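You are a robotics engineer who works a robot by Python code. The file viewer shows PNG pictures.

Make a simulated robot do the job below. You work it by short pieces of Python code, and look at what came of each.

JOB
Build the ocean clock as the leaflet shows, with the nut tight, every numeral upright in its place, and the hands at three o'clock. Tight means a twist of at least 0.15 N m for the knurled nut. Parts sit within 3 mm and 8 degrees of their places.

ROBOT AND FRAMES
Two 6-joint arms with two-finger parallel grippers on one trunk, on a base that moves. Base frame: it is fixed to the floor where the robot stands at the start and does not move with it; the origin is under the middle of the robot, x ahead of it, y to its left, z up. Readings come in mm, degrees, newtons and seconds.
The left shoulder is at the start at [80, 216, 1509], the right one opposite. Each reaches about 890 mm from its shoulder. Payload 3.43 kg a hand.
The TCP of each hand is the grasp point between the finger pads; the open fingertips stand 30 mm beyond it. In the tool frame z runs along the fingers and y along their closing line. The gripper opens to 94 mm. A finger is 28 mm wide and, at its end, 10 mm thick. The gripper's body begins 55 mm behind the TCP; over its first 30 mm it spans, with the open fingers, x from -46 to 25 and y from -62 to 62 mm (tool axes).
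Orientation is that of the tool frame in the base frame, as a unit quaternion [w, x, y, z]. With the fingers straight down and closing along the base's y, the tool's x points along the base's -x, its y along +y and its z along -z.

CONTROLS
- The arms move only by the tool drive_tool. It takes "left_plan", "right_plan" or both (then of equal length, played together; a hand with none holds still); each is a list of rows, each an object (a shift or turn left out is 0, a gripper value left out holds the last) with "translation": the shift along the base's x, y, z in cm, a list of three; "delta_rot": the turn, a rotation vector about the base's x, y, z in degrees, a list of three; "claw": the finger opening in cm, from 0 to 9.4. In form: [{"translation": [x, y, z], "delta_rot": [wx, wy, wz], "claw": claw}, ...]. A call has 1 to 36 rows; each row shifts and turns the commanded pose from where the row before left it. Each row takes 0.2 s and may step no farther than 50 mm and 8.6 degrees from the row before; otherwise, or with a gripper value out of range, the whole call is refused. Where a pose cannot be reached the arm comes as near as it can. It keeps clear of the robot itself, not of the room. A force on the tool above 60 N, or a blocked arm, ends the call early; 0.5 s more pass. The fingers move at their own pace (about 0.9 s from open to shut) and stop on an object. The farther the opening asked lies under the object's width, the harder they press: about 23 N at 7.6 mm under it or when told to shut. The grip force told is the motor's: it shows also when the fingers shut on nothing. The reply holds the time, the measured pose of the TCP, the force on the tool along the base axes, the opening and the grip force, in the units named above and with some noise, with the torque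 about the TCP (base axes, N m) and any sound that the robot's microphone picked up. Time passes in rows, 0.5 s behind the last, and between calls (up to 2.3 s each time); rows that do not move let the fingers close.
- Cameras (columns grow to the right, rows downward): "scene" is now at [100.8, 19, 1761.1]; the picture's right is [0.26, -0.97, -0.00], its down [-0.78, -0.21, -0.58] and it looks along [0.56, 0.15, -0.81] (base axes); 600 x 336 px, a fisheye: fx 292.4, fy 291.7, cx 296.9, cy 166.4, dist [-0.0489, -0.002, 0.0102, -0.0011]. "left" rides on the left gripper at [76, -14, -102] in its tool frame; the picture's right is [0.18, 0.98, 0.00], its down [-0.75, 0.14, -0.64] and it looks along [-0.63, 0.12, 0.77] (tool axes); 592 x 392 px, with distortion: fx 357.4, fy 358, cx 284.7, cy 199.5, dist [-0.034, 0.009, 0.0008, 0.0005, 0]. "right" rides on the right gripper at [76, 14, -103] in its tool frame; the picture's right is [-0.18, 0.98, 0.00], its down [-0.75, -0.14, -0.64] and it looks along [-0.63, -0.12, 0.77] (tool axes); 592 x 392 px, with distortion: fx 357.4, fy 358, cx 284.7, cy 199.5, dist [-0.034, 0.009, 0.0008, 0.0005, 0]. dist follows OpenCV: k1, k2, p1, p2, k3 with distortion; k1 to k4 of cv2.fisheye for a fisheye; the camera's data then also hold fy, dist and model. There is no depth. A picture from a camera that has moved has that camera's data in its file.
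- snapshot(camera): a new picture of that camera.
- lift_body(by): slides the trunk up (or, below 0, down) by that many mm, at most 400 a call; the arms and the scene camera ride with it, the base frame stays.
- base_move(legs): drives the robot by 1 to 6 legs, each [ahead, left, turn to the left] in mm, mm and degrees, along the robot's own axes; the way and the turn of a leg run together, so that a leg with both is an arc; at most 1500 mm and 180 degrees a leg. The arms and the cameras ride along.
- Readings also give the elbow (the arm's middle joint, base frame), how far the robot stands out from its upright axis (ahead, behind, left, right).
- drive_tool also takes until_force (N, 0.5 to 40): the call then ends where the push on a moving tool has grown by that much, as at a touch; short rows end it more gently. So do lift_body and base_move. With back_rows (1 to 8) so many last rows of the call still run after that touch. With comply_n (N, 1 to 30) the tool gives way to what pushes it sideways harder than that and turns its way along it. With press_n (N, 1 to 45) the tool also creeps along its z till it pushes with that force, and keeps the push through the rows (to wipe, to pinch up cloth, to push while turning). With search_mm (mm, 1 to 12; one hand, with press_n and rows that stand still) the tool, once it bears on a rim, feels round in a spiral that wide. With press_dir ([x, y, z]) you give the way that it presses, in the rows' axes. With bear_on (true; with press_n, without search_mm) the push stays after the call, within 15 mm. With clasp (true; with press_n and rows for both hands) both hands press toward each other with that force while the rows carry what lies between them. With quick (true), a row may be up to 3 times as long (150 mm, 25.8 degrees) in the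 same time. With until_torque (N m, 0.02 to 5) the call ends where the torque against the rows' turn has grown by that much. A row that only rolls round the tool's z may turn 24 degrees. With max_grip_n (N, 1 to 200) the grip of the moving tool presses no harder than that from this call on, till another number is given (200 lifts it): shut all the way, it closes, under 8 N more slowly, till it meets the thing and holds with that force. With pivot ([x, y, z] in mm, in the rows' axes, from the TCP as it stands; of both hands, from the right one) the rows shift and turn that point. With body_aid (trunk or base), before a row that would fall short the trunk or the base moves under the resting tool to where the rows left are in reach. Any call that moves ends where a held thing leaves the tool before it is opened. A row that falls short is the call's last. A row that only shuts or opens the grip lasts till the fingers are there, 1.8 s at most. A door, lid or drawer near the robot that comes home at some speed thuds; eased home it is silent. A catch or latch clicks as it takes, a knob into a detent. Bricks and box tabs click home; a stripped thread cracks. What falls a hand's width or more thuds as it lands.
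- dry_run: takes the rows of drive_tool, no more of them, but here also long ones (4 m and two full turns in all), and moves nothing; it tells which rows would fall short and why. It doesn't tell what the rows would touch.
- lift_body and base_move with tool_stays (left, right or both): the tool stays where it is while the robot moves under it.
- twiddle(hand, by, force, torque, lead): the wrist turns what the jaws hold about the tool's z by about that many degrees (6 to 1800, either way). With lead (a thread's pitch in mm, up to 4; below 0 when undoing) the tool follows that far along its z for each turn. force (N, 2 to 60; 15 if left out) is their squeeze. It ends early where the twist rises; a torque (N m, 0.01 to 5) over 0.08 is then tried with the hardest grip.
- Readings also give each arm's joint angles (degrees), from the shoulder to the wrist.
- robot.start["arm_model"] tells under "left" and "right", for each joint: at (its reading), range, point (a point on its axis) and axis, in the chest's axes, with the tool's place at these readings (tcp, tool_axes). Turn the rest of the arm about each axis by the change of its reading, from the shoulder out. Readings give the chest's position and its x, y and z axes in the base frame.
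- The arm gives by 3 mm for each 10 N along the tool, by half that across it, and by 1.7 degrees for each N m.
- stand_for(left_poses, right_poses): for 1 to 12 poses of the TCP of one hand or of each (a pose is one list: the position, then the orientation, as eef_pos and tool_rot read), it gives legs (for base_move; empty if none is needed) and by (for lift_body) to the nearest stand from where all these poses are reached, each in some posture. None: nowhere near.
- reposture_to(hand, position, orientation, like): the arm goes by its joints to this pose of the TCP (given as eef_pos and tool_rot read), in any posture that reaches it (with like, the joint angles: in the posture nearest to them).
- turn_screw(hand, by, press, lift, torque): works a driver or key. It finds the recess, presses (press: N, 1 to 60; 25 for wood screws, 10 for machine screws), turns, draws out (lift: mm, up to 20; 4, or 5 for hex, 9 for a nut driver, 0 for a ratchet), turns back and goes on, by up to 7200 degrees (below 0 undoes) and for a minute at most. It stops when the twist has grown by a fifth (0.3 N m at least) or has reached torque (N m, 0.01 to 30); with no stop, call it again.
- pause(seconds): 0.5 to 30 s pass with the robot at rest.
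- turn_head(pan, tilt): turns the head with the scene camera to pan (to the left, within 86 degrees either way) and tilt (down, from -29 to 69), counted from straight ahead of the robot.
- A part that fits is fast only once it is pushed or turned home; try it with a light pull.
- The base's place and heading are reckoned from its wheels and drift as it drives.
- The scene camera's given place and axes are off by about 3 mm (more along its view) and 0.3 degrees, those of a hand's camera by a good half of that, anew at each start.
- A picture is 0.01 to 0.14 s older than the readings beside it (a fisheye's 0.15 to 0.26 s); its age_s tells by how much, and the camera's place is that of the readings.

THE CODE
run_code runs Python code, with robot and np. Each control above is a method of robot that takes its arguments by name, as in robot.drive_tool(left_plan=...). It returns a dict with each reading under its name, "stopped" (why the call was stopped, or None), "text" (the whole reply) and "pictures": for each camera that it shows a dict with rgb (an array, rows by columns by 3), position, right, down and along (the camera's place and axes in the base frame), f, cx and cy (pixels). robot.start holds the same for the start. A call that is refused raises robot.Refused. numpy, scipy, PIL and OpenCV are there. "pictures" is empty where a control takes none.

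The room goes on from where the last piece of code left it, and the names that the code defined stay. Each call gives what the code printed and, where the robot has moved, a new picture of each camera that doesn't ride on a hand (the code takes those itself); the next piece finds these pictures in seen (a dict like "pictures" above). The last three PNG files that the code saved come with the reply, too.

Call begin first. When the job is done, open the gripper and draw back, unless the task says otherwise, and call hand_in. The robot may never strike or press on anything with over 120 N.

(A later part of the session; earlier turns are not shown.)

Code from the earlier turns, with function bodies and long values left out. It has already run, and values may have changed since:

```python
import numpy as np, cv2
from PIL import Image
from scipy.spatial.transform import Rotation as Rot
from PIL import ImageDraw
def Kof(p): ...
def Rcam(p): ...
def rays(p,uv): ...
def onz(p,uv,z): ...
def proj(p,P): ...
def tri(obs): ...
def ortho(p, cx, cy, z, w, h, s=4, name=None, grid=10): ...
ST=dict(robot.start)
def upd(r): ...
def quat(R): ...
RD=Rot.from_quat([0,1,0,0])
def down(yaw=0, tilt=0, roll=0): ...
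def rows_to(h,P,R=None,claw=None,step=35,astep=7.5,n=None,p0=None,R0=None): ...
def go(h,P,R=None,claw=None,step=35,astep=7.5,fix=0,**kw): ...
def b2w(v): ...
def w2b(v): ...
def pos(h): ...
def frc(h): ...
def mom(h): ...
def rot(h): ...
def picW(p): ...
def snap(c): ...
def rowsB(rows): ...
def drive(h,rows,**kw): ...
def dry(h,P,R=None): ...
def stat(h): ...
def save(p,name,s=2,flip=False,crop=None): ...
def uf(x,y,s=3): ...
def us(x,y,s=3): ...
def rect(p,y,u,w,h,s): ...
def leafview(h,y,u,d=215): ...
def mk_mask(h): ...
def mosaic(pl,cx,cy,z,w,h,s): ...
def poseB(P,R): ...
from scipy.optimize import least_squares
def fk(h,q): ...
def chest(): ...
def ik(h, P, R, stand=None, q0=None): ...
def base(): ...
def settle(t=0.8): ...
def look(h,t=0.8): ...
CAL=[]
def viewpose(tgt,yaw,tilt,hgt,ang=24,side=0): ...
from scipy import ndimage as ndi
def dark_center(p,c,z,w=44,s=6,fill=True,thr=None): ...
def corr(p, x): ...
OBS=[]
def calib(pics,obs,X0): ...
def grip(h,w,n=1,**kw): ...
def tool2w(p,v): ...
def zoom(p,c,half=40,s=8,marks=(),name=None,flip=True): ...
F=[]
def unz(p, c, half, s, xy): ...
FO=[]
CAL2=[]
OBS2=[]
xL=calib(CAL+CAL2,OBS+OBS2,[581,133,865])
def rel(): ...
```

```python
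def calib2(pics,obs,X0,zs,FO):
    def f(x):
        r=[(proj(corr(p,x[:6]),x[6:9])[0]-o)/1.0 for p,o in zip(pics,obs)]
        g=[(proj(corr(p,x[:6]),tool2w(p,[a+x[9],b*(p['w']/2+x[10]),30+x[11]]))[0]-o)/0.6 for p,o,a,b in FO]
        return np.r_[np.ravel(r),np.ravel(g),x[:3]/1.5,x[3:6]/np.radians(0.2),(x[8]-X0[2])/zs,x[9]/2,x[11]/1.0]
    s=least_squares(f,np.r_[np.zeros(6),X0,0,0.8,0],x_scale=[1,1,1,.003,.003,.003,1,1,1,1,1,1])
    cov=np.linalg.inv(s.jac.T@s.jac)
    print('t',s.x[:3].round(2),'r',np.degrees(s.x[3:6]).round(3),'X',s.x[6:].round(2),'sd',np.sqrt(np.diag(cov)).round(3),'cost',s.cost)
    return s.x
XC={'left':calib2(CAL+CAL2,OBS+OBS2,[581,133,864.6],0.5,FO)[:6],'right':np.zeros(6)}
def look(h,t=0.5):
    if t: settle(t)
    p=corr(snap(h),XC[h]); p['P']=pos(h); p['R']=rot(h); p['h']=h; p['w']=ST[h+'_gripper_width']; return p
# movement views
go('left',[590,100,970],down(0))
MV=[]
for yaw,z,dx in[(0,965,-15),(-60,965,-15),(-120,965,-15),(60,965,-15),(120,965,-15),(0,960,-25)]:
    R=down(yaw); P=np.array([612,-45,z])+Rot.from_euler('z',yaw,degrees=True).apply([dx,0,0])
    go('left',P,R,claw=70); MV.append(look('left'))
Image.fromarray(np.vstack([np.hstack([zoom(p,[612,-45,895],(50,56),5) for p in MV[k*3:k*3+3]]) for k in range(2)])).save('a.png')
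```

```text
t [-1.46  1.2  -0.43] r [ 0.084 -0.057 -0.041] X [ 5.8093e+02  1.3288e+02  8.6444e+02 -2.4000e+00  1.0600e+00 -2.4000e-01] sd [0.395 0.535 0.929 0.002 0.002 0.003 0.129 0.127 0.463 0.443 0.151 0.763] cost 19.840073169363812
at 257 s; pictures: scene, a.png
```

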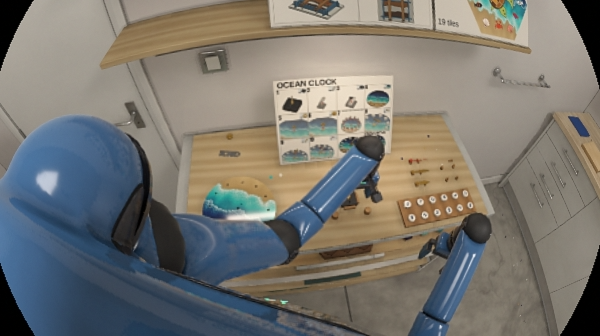

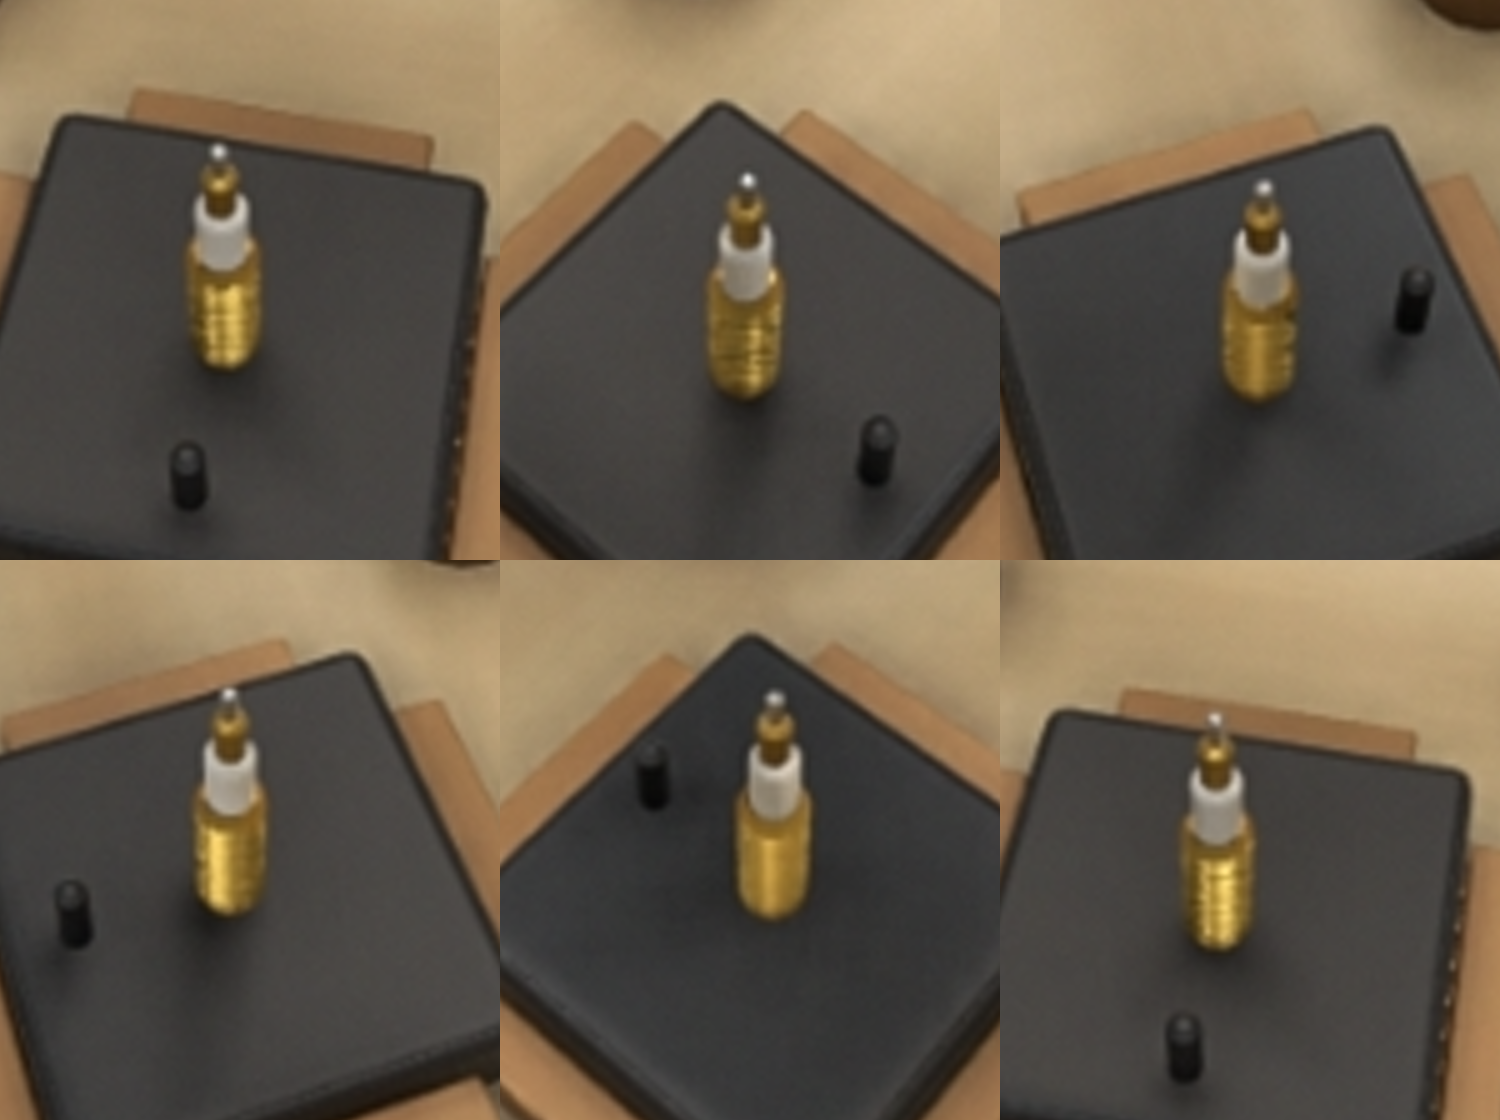

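```python
def mtri(pics,c,half,s,pts,cols=3):
    obs=[]
    for k,(p,xy) in enumerate(zip(pics,pts)):
        if xy is None: continue
        obs.append((p,unz(p,c,half,s,(xy[0]-(k%cols)*2*half[0]*s,xy[1]-(k//cols)*2*half[1]*s))))
    return tri(obs)
c=[612,-45,895]
TIP=mtri(MV,c,(50,56),5,[(218,153),(748,181),(1264,188),(229,696),(775,699),(1216,719)]);print(TIP)
PIN=mtri(MV,c,(50,56),5,[(188,457),(879,432),(1418,281),(71,895),(651,758),(1184,1027)]);print(PIN)
print('pinbase',mtri(MV,c,(50,56),5,[(190,496),(874,471),(1411,319),(76,934),(653,795),(1186,1068)]))
print('corner',mtri(MV,c,(50,56),5,[(480,188),(721,105),None,None,None,(1465,775)]))
go('left',[640,120,990],down(0))
print(ik('right',[560,-110,940],down(50,45)))
```

```text
(array([611.57025824, -42.06827941, 918.86164077]), [0.79, 1.17, 0.23, 0.39, 1.37, 0.71])
(array([592.96124277, -41.98994873, 888.1420485 ]), [1.23, 1.27, 0.6, 0.47, 1.49, 0.83])
pinbase (array([592.67342899, -41.94433317, 878.57486844]), [1.09, 1.17, 0.34, 0.38, 1.37, 0.87])
corner (array([636.59939926, -68.57037069, 878.28474493]), [1.0, 0.45, 0.56])
(0.0, array([-10.,  23.,   0.,  62.,  45., -76., -84.]), array([ 185.,  -85., 1150.]))
at 259 s; pictures: scene
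```

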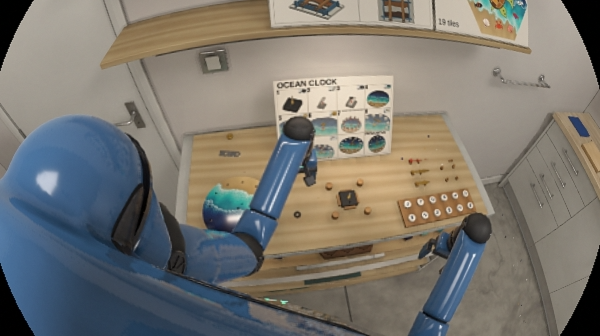

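```python
go('right',[480,-170,1000],down(20,30))
go('right',[565,-100,965],down(50,48))
go('right',[570,-95,935],down(50,48),step=15); stat('right')
p=look('right'); SV=p
def sideview(p,c,z0,z1,w=30,s=20,name=None):
    # vertical plane through c, facing the camera
    d=np.array([c[0],c[1],0])-[p['position'][0],p['position'][1],0]; d/=np.linalg.norm(d); e=np.array([d[1],-d[0],0])
    W=int(w*s);H=int((z1-z0)*s); jj,ii=np.meshgrid(np.arange(W),np.arange(H))
    P=np.array([c[0],c[1],0])+np.outer(((jj-W/2)/s).ravel(),e)+np.outer((z1-ii/s).ravel(),[0,0,1])
    uv=proj(p,P).astype(np.float32)
    im=cv2.remap(p['rgb'],uv[:,0].reshape(H,W),uv[:,1].reshape(H,W),cv2.INTER_CUBIC)
    I=Image.fromarray(im);D=ImageDraw.Draw(I)
    for z in range(int(z0),int(z1),2):
        D.line([(0,(z1-z)*s),(10,(z1-z)*s)],fill=(255,0,0));D.text((12,(z1-z)*s-5),str(z),fill=(255,0,0))
    for k in range(-int(w/2)//2*2,int(w/2),2): D.line([(W/2+k*s,0),(W/2+k*s,18 if k==0 else 8)],fill=(255,0,0))
    if name: I.save(name)
    return np.array(I)
sideview(p,TIP[0],868,926,50,18,'a.png'); print(p['position'])
```

```text
right pos [569.6 -92.7 936.8] eul [ 49.8 -48.1  -0.2] F [-0.7  0.1 -0.7] M [-0.05 -0.01 -0.01] w 94.0 gf 0.1 j [-11.0, 23.6, 0.0, 59.2, 48.3, -73.4, -84.8] t 263.3
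[ 476.00859469 -183.79953151  947.3       ]
at 264 s; pictures: scene, a.png
```

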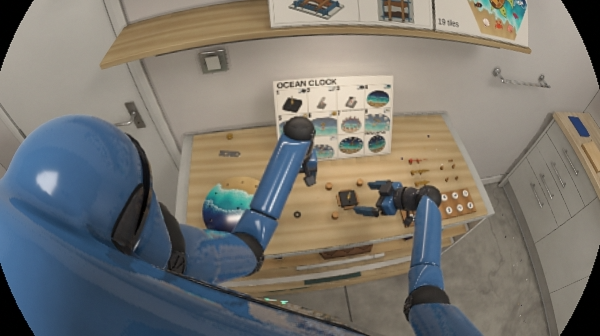

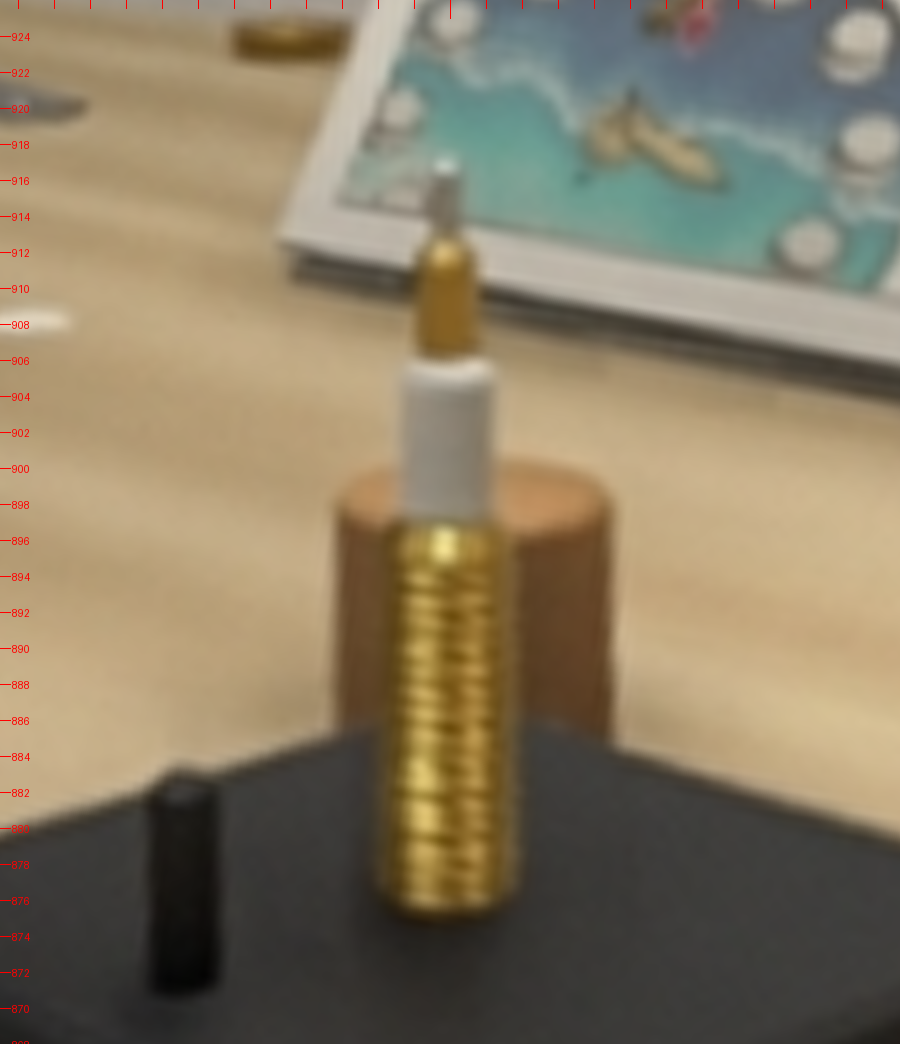

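```python
go('right',[560,-105,980],down(50,48))
go('right',[420,-230,1010],down(0,20))
go('left',[720,330,990],down(-50,5))
r=upd(robot.lift_body(by=-70,tool_stays='both')); print(r['stopped'])
print(ik('left',[845,360,890],down(-102)),ik('left',[845,360,960],down(-102)))
go('left',[848,368,950],down(-102)); stat('left')
H1=look('left'); ortho(H1,848,350,864.5,120,90,s=10,name='a.png'); save(H1,'b.png',2,flip=True)
```

```text
None
(0.0, array([  37.,   39.,    0.,   46.,   -0.,  -85., -104.]), array([ 532.,  351., 1161.])) (0.0, array([  37.,   38.,    0.,   61.,   -0.,  -98., -104.]), array([ 526.,  350., 1155.]))
left pos [848.3 368.9 944.3] eul [-1.019e+02 -1.000e-01 -2.000e-01] F [ 0.6 -0.3  1.1] M [-0.02 -0.01  0.01] w 70.6 gf 0.1 j [38.0, 38.3, 0.0, 57.2, 0.2, -95.6, -104.5] t 271.9
at 272 s; pictures: scene, a.png, b.png
```

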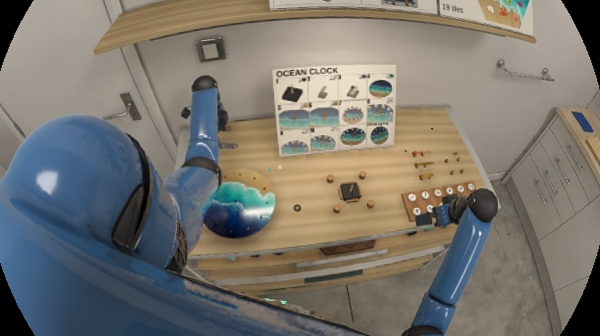

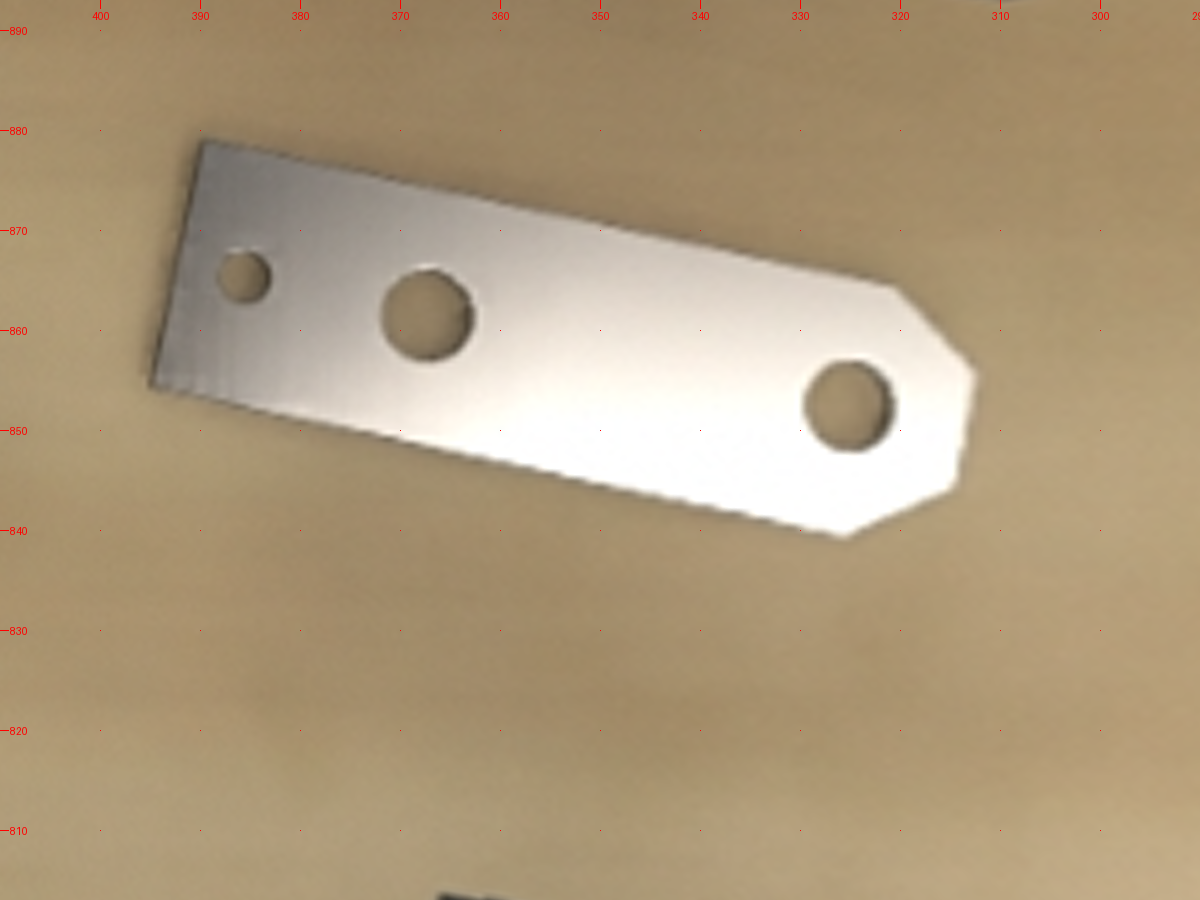

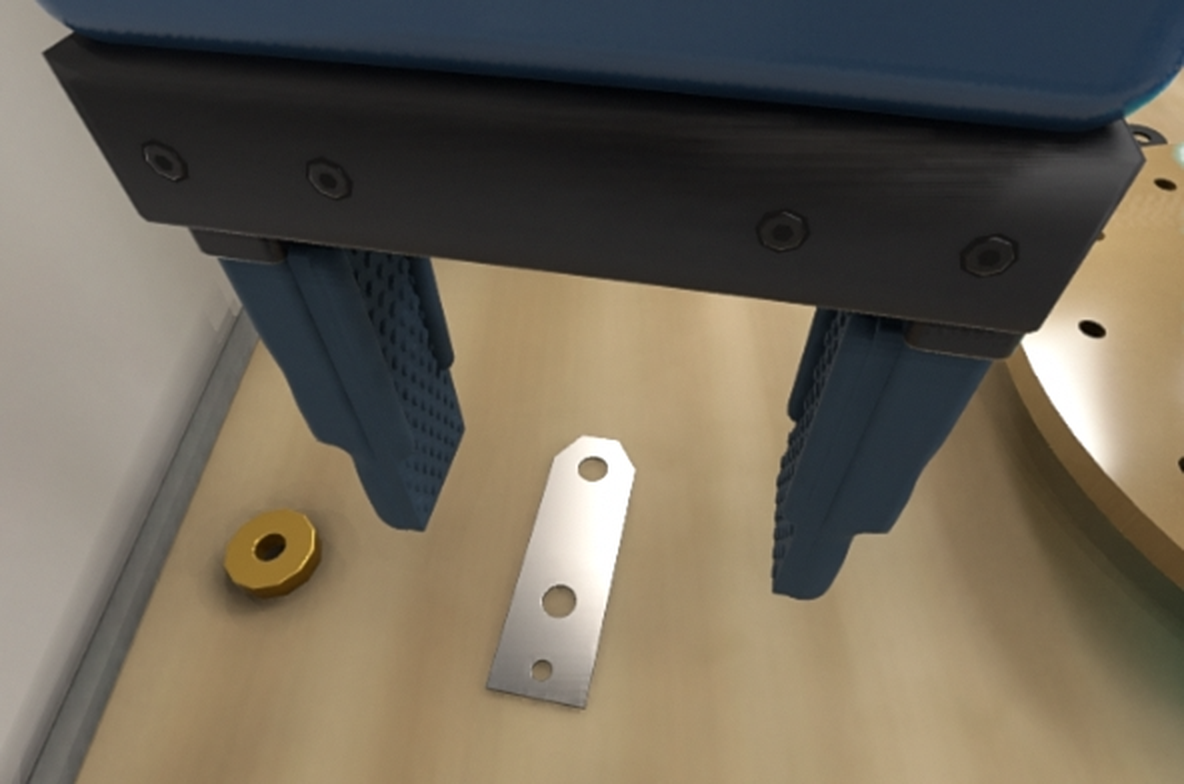

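```python
def hd(yaw): return np.array([np.cos(np.radians(yaw)),np.sin(np.radians(yaw)),0])
def shift(h,d,n=1,still=0,**kw):
    d=np.array(d,float)
    return drive(h,[{'translation':d/n/10} for i in range(n)]+[{} for i in range(still)],**kw)
def turn(h,deg,**kw):
    n=int(np.ceil(abs(deg)/7)); return drive(h,[{'delta_rot':[0,0,deg/n]} for i in range(n)],**kw)
def eul(h): return (rot(h)*RD.inv()).as_euler('ZYX',degrees=True)
def touch(h,maxd=15,f=2.5,step=0.8):
    n=int(np.ceil(maxd/step)); n=min(n,36)
    r=robot.drive_tool(**{h+'_plan':[{'translation':[0,0,-maxd/n/10]} for i in range(n)]},until_force=f); upd(r)
    return r['stopped'] is not None
def meanF(h,t=0.6):
    settle(t); return frc(h)
G=np.array([861.5,367.2,0])+8*hd(-102.1)
go('left',[G[0],G[1],902],down(-102.1),claw=38,step=20); stat('left')
p=look('left'); ortho(p,858,355,864.5,90,70,s=10,name='a.png')
print(touch('left',14)); print(meanF('left').round(1)); stat('left')
H2=look('left'); zoom(H2,tool2w(H2,[0,0,30]),(100,90),6,name='b.png');
```

```text
left pos [860.8 359.  903.7] eul [-1.022e+02 -2.000e-01  1.000e-01] F [-0.  -1.1  0. ] M [-0.02 -0.01  0.  ] w 37.6 gf 0.1 j [37.0, 42.8, 0.0, 41.4, 0.2, -84.3, -103.8] t 273.5
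False
[ 0.1 -0.7  2.1]
left pos [860.3 359.4 892.7] eul [-102.2   -0.2   -0. ] F [ 0.1 -0.7  2.1] M [ 0.03  0.05 -0.01] w 37.4 gf 0.0 j [37.0, 43.6, 0.0, 37.5, 0.2, -81.2, -103.8] t 278.5
at 279 s; pictures: scene, a.png, b.png
```

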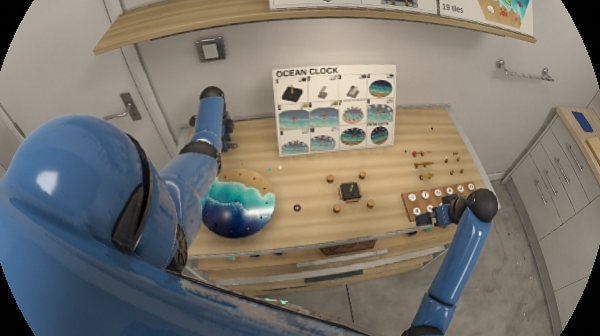

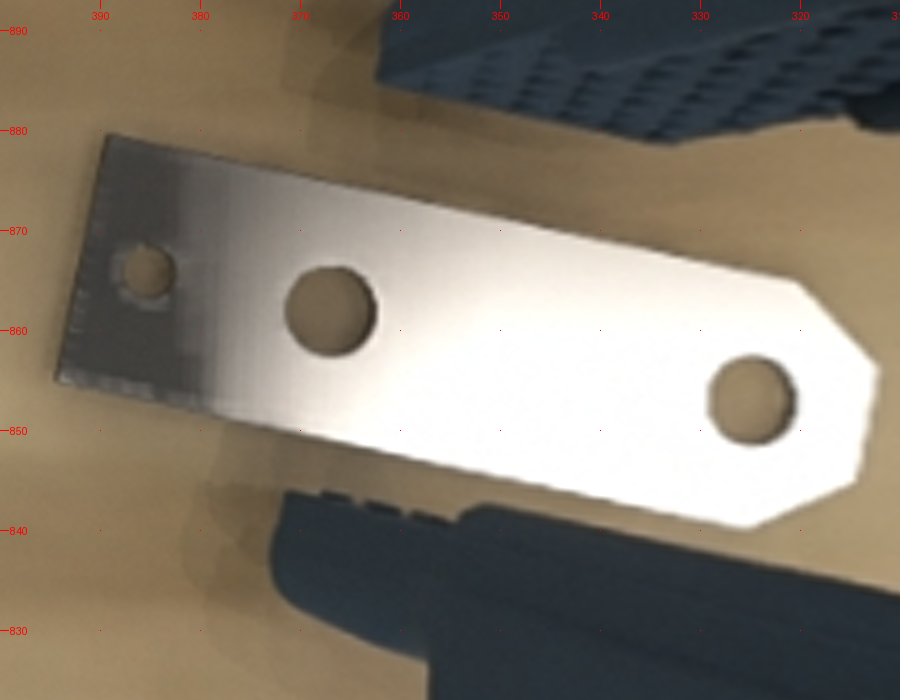

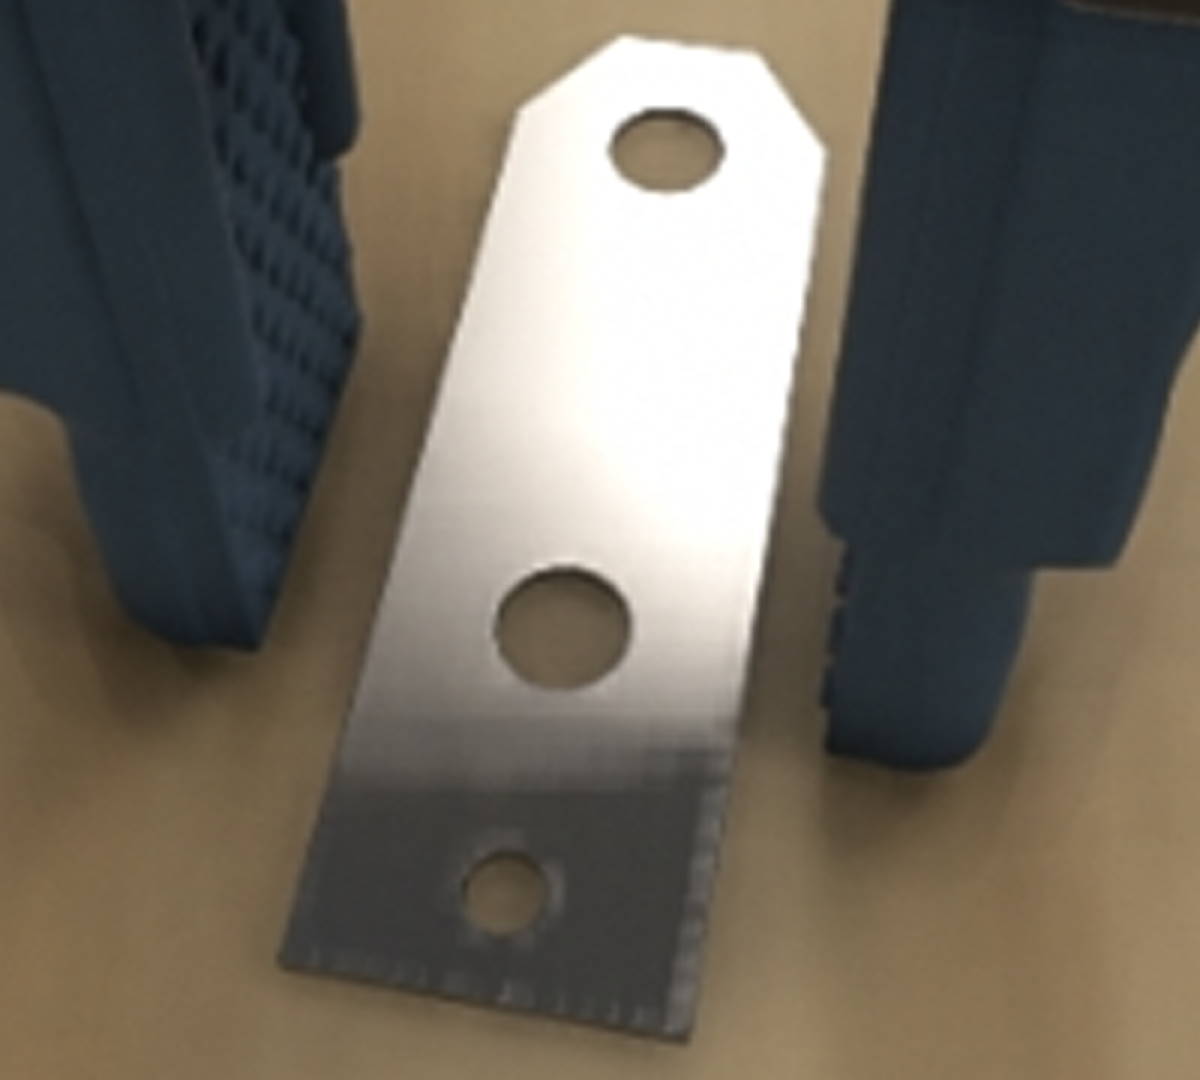

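```python
grip('left',0,max_grip_n=14); settle(); stat('left')
shift('left',[0,0,15],n=3); settle(); stat('left')
H3=look('left'); zoom(H3,tool2w(H3,[0,0,30]),(100,90),6,name='b.png');
```

```text
left pos [860.1 359.3 892.7] eul [-1.02e+02 -1.00e-01  1.00e-01] F [-0.8  0.1  3. ] M [-0.   -0.01  0.01] w 25.4 gf 12.8 j [36.9, 43.7, 0.0, 37.4, 0.0, -81.1, -103.7] t 280.8
left pos [859.4 358.1 906.5] eul [-102.1    0.     0. ] F [-0.9  0.1 -0.3] M [0.   0.01 0.01] w 25.4 gf 12.3 j [36.9, 42.3, 0.0, 42.6, 0.0, -84.9, -103.7] t 282.5
at 283 s; pictures: scene, b.png
```

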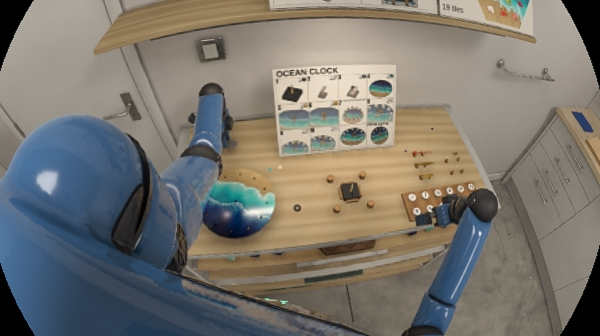

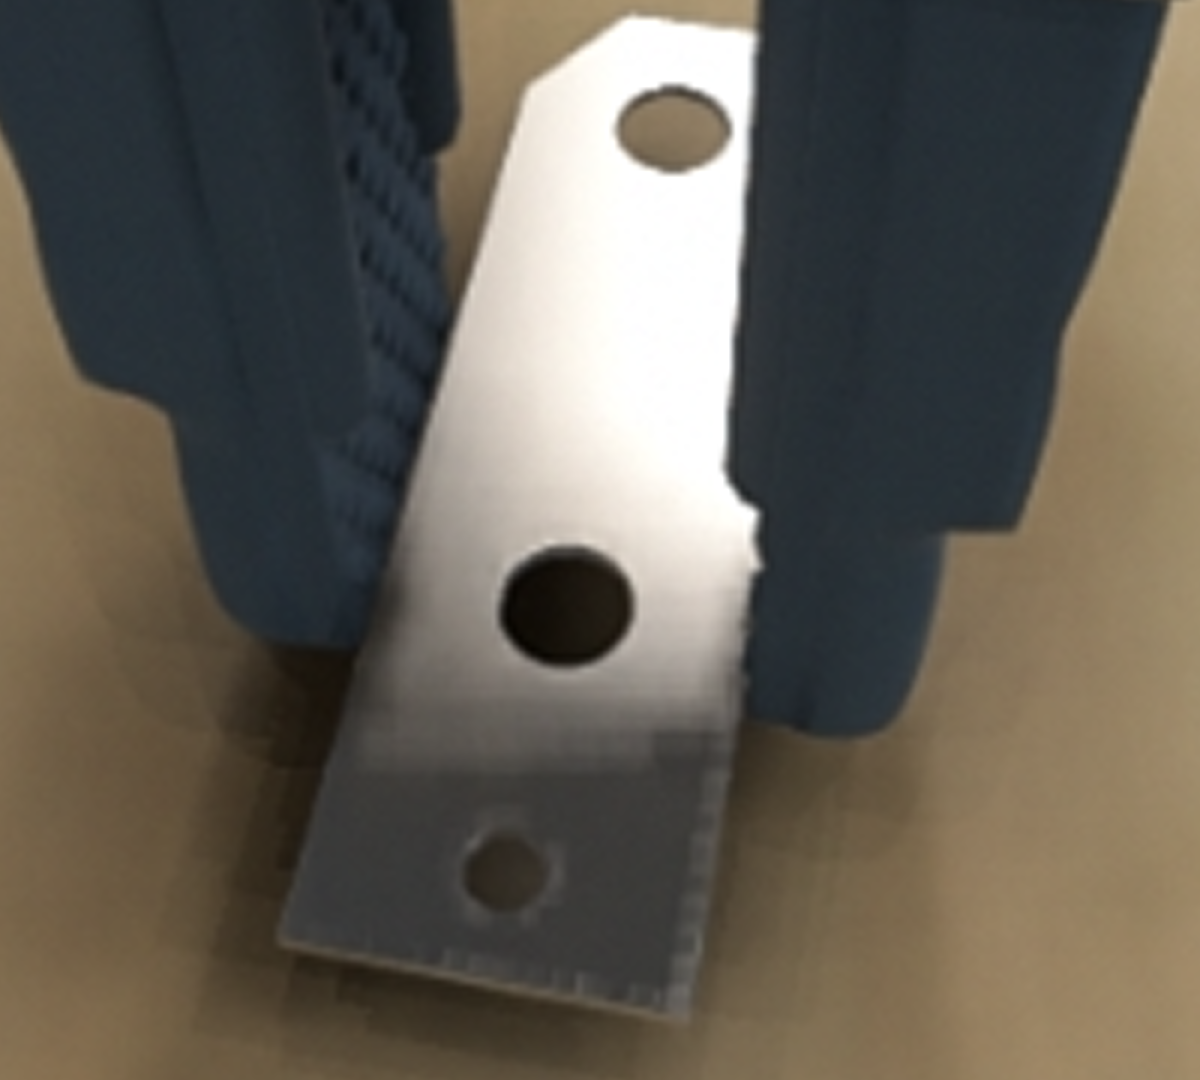

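```python
for p in CAL[:4]+F+MV[:3]+[H1,H2,H3]:
    print(p['R'].inv().apply(p['position']-p['P']).round(2),p['R'].inv().apply(p['along']).round(4),p['R'].inv().apply(p['right']).round(4),proj(p,tool2w(p,[0,0,30])).round(1))
r=robot.snapshot(camera='left'); print({k:v for k,v in r.items() if k!='pictures'})
```

```text
[  76.4   -14.51 -103.64] [-0.6326  0.1202  0.7651] [ 0.1843  0.9829 -0.002 ] [[284.5 137.1]]
[  75.9   -14.43 -102.03] [-0.633   0.1148  0.7655] [0.1803 0.9836 0.0016] [[286.4 138.3]]
[  74.72  -13.67 -102.73] [-0.6317  0.1181  0.7661] [ 1.830e-01  9.831e-01 -5.000e-04] [[284.  135.1]]
[  76.62  -12.63 -102.7 ] [-0.6297  0.1169  0.768 ] [ 0.1828  0.9832 -0.    ] [[281.  139.7]]
[  75.8   -14.85 -103.51] [-0.6306  0.1203  0.7667] [ 0.1853  0.9827 -0.0017] [[285.5 137.2]]
[  76.08  -14.74 -103.61] [-0.6317  0.1183  0.766 ] [ 0.1841  0.983  -0.    ] [[285.8 137.2]]
[  73.26  -15.93 -102.39] [-0.6293  0.1178  0.7682] [0.1859 0.9826 0.0016] [[290.1 134.6]]
[  74.88  -17.22 -105.15] [-0.6288  0.1171  0.7687] [0.1857 0.9826 0.0022] [[292.4 135.4]]
[  74.61  -14.62 -103.83] [-0.6304  0.1161  0.7676] [0.1826 0.9832 0.0013] [[286.9 134.8]]
[  75.9   -14.67 -104.52] [-0.6308  0.1174  0.767 ] [0.1864 0.9825 0.003 ] [[286.3 136.3]]
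[  75.41  -14.53 -102.08] [-0.6308  0.12    0.7666] [ 1.865e-01  9.824e-01 -3.000e-04] [[285.1 137.9]]
[  74.83  -14.7  -103.8 ] [-0.6305  0.1171  0.7673] [0.184  0.9829 0.0011] [[286.7 135.1]]
{'stopped': None, 'text': 'taken', 'taken': ''}
at 283 s; pictures: none, as the robot has not moved
```

```python
def orthoR(M):
    U,_,Vt=np.linalg.svd(M); return U@Vt
raw=CAL+CAL2+F
tm=np.array([p['R'].inv().apply(p['position']-p['P']) for p in raw]); Rm=orthoR(sum(p['R'].inv().as_matrix()@Rcam(p) for p in raw))
print(tm.mean(0),tm.std(0),Rm.T.round(4))
NOM={'left':(tm.mean(0),Rm)}
NOM['right']=(np.array([76,14,-103.]),orthoR(np.array([[-0.1841,0.9829,0],[-0.7531,-0.1408,-0.6427],[-0.6316,-0.1186,0.7661]]).T))
def setpose(p,h,P,R,mount):
    q=dict(p); t,M=mount; q['P']=np.array(P,float); q['R']=R; q['h']=h
    q['position']=q['P']+R.apply(t); q['right'],q['down'],q['along']=(R.as_matrix()@M).T
    return q
def fuse(p,h):
    t,M=NOM[h]
    R2=Rot.from_matrix(orthoR(Rcam(p))@M.T); P2=p['position']-R2.apply(t)
    R=Rot.from_rotvec(0.5*(R2*p['R'].inv()).as_rotvec())*p['R']
    return setpose(p,h,0.5*(P2+p['P']),R,NOM[h])
for nm,fn in dict(cam=lambda p:p,tcp=lambda p:setpose(p,'left',p['P'],p['R'],NOM['left']),fused=lambda p:fuse(p,'left')).items():
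    FO2=[(fuse(p,'left'),o,a,b) for p,o,a,b in FO]
    print(nm); x=calib2([fn(p) for p in CAL+CAL2],OBS+OBS2,[581,133,864.2],0.5,FO2)
```

```text
[  76.32928587  -14.15129412 -102.74099878] [0.85515087 1.07872997 0.72050772] [[ 1.841e-01  9.829e-01 -5.000e-04]
 [-7.535e-01  1.408e-01 -6.422e-01]
 [-6.311e-01  1.187e-01  7.666e-01]]
cam
t [-2.05  0.96 -0.71] r [0.068 0.071 0.006] X [ 5.8090e+02  1.3286e+02  8.6395e+02 -1.1300e+00  9.5000e-01 -6.5000e-01] sd [0.392 0.536 0.927 0.002 0.002 0.003 0.13  0.128 0.463 0.443 0.15  0.761] cost 17.4092774336518
tcp
t [-1.79  0.59 -1.44] r [-0.03   0.007 -0.004] X [ 5.7958e+02  1.3311e+02  8.6390e+02 -7.1000e-01  9.7000e-01 -8.8000e-01] sd [0.392 0.539 0.927 0.002 0.002 0.003 0.13  0.128 0.463 0.446 0.151 0.763] cost 12.459297164536688
fused
t [-1.92  0.76 -1.03] r [0.018 0.039 0.001] X [ 5.8024e+02  1.3299e+02  8.6393e+02 -9.3000e-01  9.5000e-01 -7.5000e-01] sd [0.392 0.537 0.927 0.002 0.002 0.003 0.13  0.128 0.463 0.444 0.15  0.762] cost 9.656890668158935
at 283 s; pictures: none, as the robot has not moved
```

```python
def mkmount(h,x):
    t,M=NOM[h]; return (t+M@x[:3], M@Rot.from_rotvec(x[3:6]).as_matrix())
MOUNT={'left':mkmount('left',x),'right':NOM['right']}
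def look(h,t=0.5):
    if t: settle(t)
    p=snap(h); p['P']=pos(h); p['R']=rot(h); p['rawcam']={k:p[k] for k in('position','right','down','along','P','R')}
    p=fuse(p,h); p=setpose(p,h,p['P'],p['R'],MOUNT[h]); p['w']=ST[h+'_gripper_width']; return p
def aslevel(p):
    # the same picture, as if the TCP stood at the origin with yaw 0, fingers straight down
    return setpose(p,p['h'],[0,0,0],RD,MOUNT[p['h']])
def fitcircle(p,c,z,r,sign=0,win=1.6,n=72,ch=None,arc=None,fixr=False,show=None,minq=0.35):
    # edge fit of a level circle at height z; sign +1: brighter outside
    c=np.array(c[:2],float); img=p['rgb'].astype(np.float32); g=img.mean(2) if ch is None else (img@np.array(ch,np.float32))
    a=np.radians(np.linspace(0,360,n,endpoint=False) if arc is None else np.linspace(arc[0],arc[1],n)); U=np.c_[np.cos(a),np.sin(a)]
    for it in range(4):
        w=win if it<2 else min(win,0.9)
        t=np.linspace(-w,w,41); pts=c+U[:,None,:]*(r+t)[None,:,None]
        uv=proj(p,np.c_[pts.reshape(-1,2),np.full(n*41,z)])
        v=ndi.map_coordinates(g,[uv[:,1],uv[:,0]],order=3).reshape(n,41)
        d=ndi.gaussian_filter1d(v,0.2/(t[1]-t[0]),axis=1,order=1,mode='nearest'); d=np.abs(d) if sign==0 else d*sign
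        k=d[:,2:-2].argmax(1)+2; q=d[np.arange(n),k]; ok=(q>minq*np.percentile(q,75))&(k>2)&(k<38)
        E=pts[np.arange(n),k][ok]
        s=least_squares(lambda x:np.linalg.norm(E-x[:2],axis=1)-(r if fixr else x[2]),np.r_[c,r],loss='cauchy',f_scale=0.12)
        c=s.x[:2]; r=r if fixr else s.x[2]
    if show is not None: show.append(np.c_[E,np.full(len(E),z)])
    return np.r_[c,z],r,float(np.median(np.abs(s.fun))),int(ok.sum())
H4=look('left'); q=aslevel(H4)
ZH=-28.7
hole=fitcircle(q,(-7.5,0),ZH,4.6,win=2.5); pinh=fitcircle(q,(-26.5,0),ZH,2.7,win=2); tiph=fitcircle(q,(35.5,0),ZH,4.6,win=2.5)
print(hole,pinh,tiph,sep='\n')
ortho(q,5,0,ZH,60,100,s=8,name='a.png')
go('left',[840,350,975],down(-102),step=20)
go('left',[680,150,975],down(-30),step=22,astep=6)
go('left',[611.5+7.5,-42,975],down(0),step=22,astep=6)
go('left',[611.5+7.5,-42,961],down(0),step=8); stat('left')
H5=look('left'); zoom(H5,tool2w(H5,[10,0,45]),(100,90),6,name='b.png');
```

```text
(array([ -7.42737677,   0.04211679, -28.7       ]), np.float64(4.619501749556851), 0.043093576592879934, 72)
(array([-26.63799344,   0.1953973 , -28.7       ]), np.float64(2.4777734060159955), 0.08437067461183156, 71)
(array([ 3.63127191e+01, -4.27938975e-03, -2.87000000e+01]), np.float64(4.596749573631442), 0.04646987596223884, 72)
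left pos [619.6 -40.4 960.5] eul [-0.2  0.2 -0.2] F [ 0.6 -0.4 -1. ] M [0.   0.   0.01] w 25.4 gf 11.9 j [-12.8, 27.5, 0.0, 78.2, 0.2, -105.7, 47.9] t 291.1
at 292 s; pictures: scene, a.png, b.png
```

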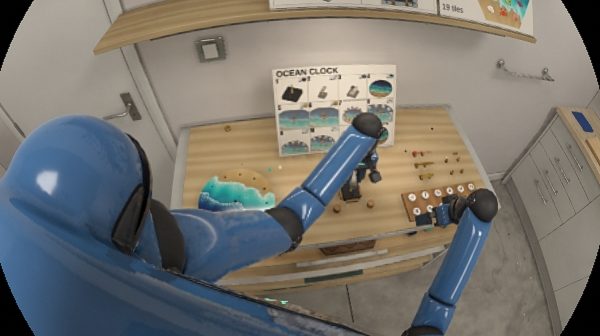

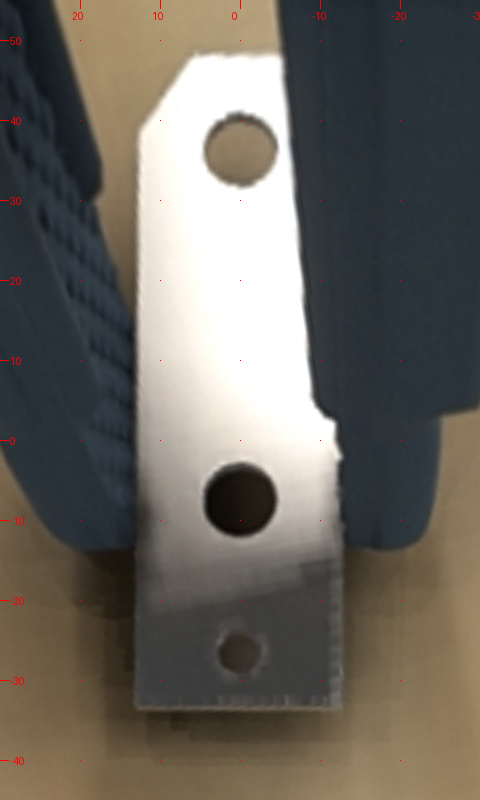

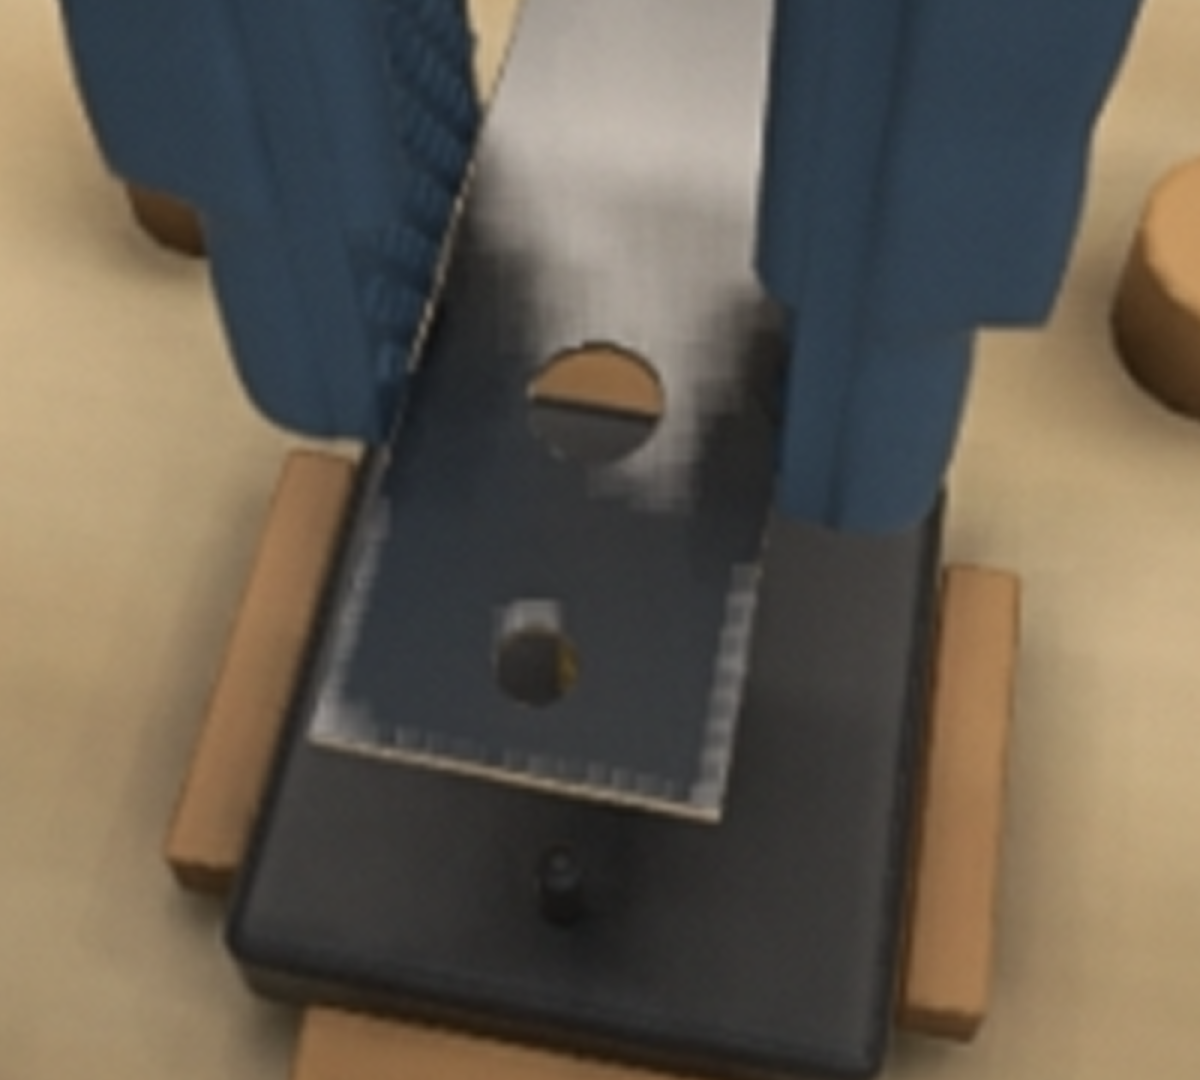

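```python
def lev2w(p,v): return p['P']+(p['R']*RD.inv()).apply(np.array(v,float))
go('left',[611.6+7.4,-42.1,947],down(0),step=5)
H6=look('left'); stat('left'); print(H6['P'])
hw=lev2w(H6,hole[0]); pw=lev2w(H6,pinh[0]); print(hw,pw)
zoom(H6,lev2w(H6,[-15,0,-35]),(50,60),10,[[hw[0],hw[1],919],[hw[0],hw[1],907.7],[pw[0],pw[1],888.5]],name='b.png');
```

```text
left pos [619.5 -44.  946.4] eul [ 0.3 -0.3 -0.2] F [0.7 0.3 0.3] M [ 0.02  0.03 -0.03] w 25.4 gf 12.0 j [-13.0, 27.2, 0.0, 76.3, -0.1, -103.2, 48.6] t 293.2
[619.81051119 -44.08202573 947.11057265]
[612.57152517 -44.13713844 918.36249892] [593.36084438 -44.06575228 918.23626339]
at 293 s; pictures: scene, b.png
```

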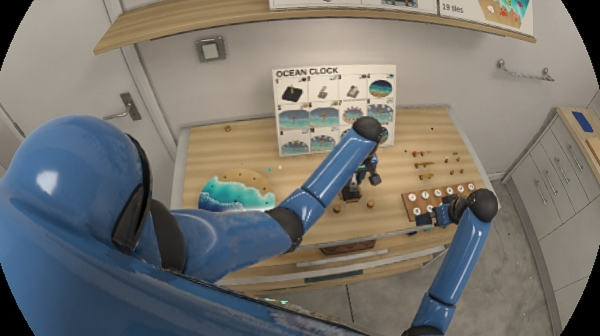

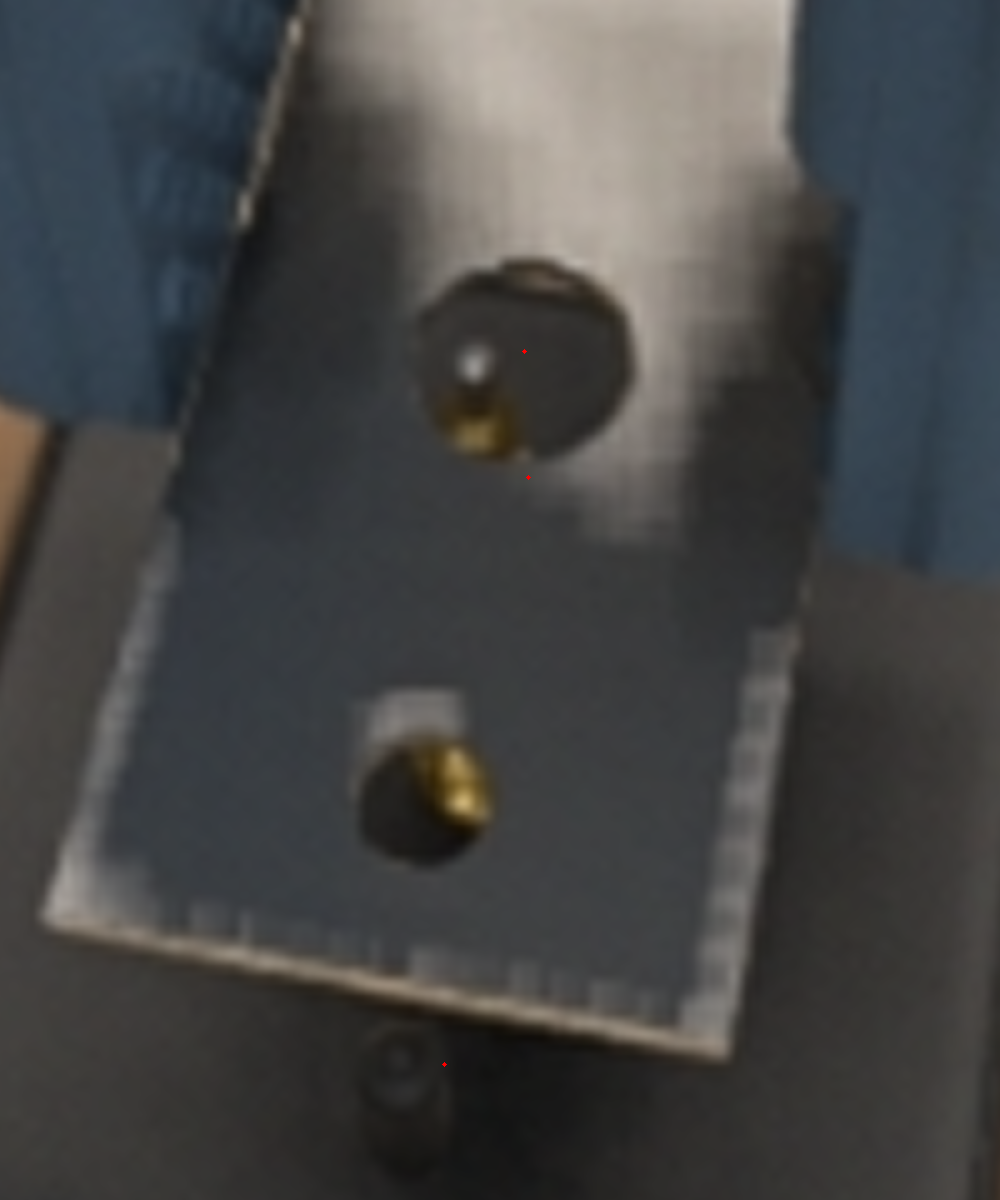

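```python
t=onz(H6,unz(H6,lev2w(H6,[-15,0,-35]),(50,60),10,(474,360)),918.8); print(t,t-hw)
shift('left',np.r_[(t-hw)[:2],0])
shift('left',[0,0,-15],n=8,until_force=2.5)
H7=look('left'); stat('left'); print(H7['P'])
hw=lev2w(H7,hole[0]); pw=lev2w(H7,pinh[0]); print(hw,pw)
zoom(H7,lev2w(H7,[-15,0,-30]),(50,60),10,[[hw[0],hw[1],919],[hw[0],hw[1],907.7],[pw[0],pw[1],888.5]],name='b.png');
```

```text
[611.87010072 -42.17970143 918.8       ] [-0.70142445  1.95743701  0.43750108]
left pos [618.2 -41.1 932.5] eul [ 0.3 -0.3 -0.2] F [-0.1 -1.   0.3] M [ 0.01 -0.02  0.03] w 25.4 gf 12.4 j [-12.9, 26.6, 0.0, 74.6, -0.1, -100.9, 48.5] t 296.1
[618.58549455 -41.78193797 932.26033832]
[611.33176485 -41.85517159 903.51602163] [592.12106181 -41.7738528  903.39955854]
at 296 s; pictures: scene, b.png
```

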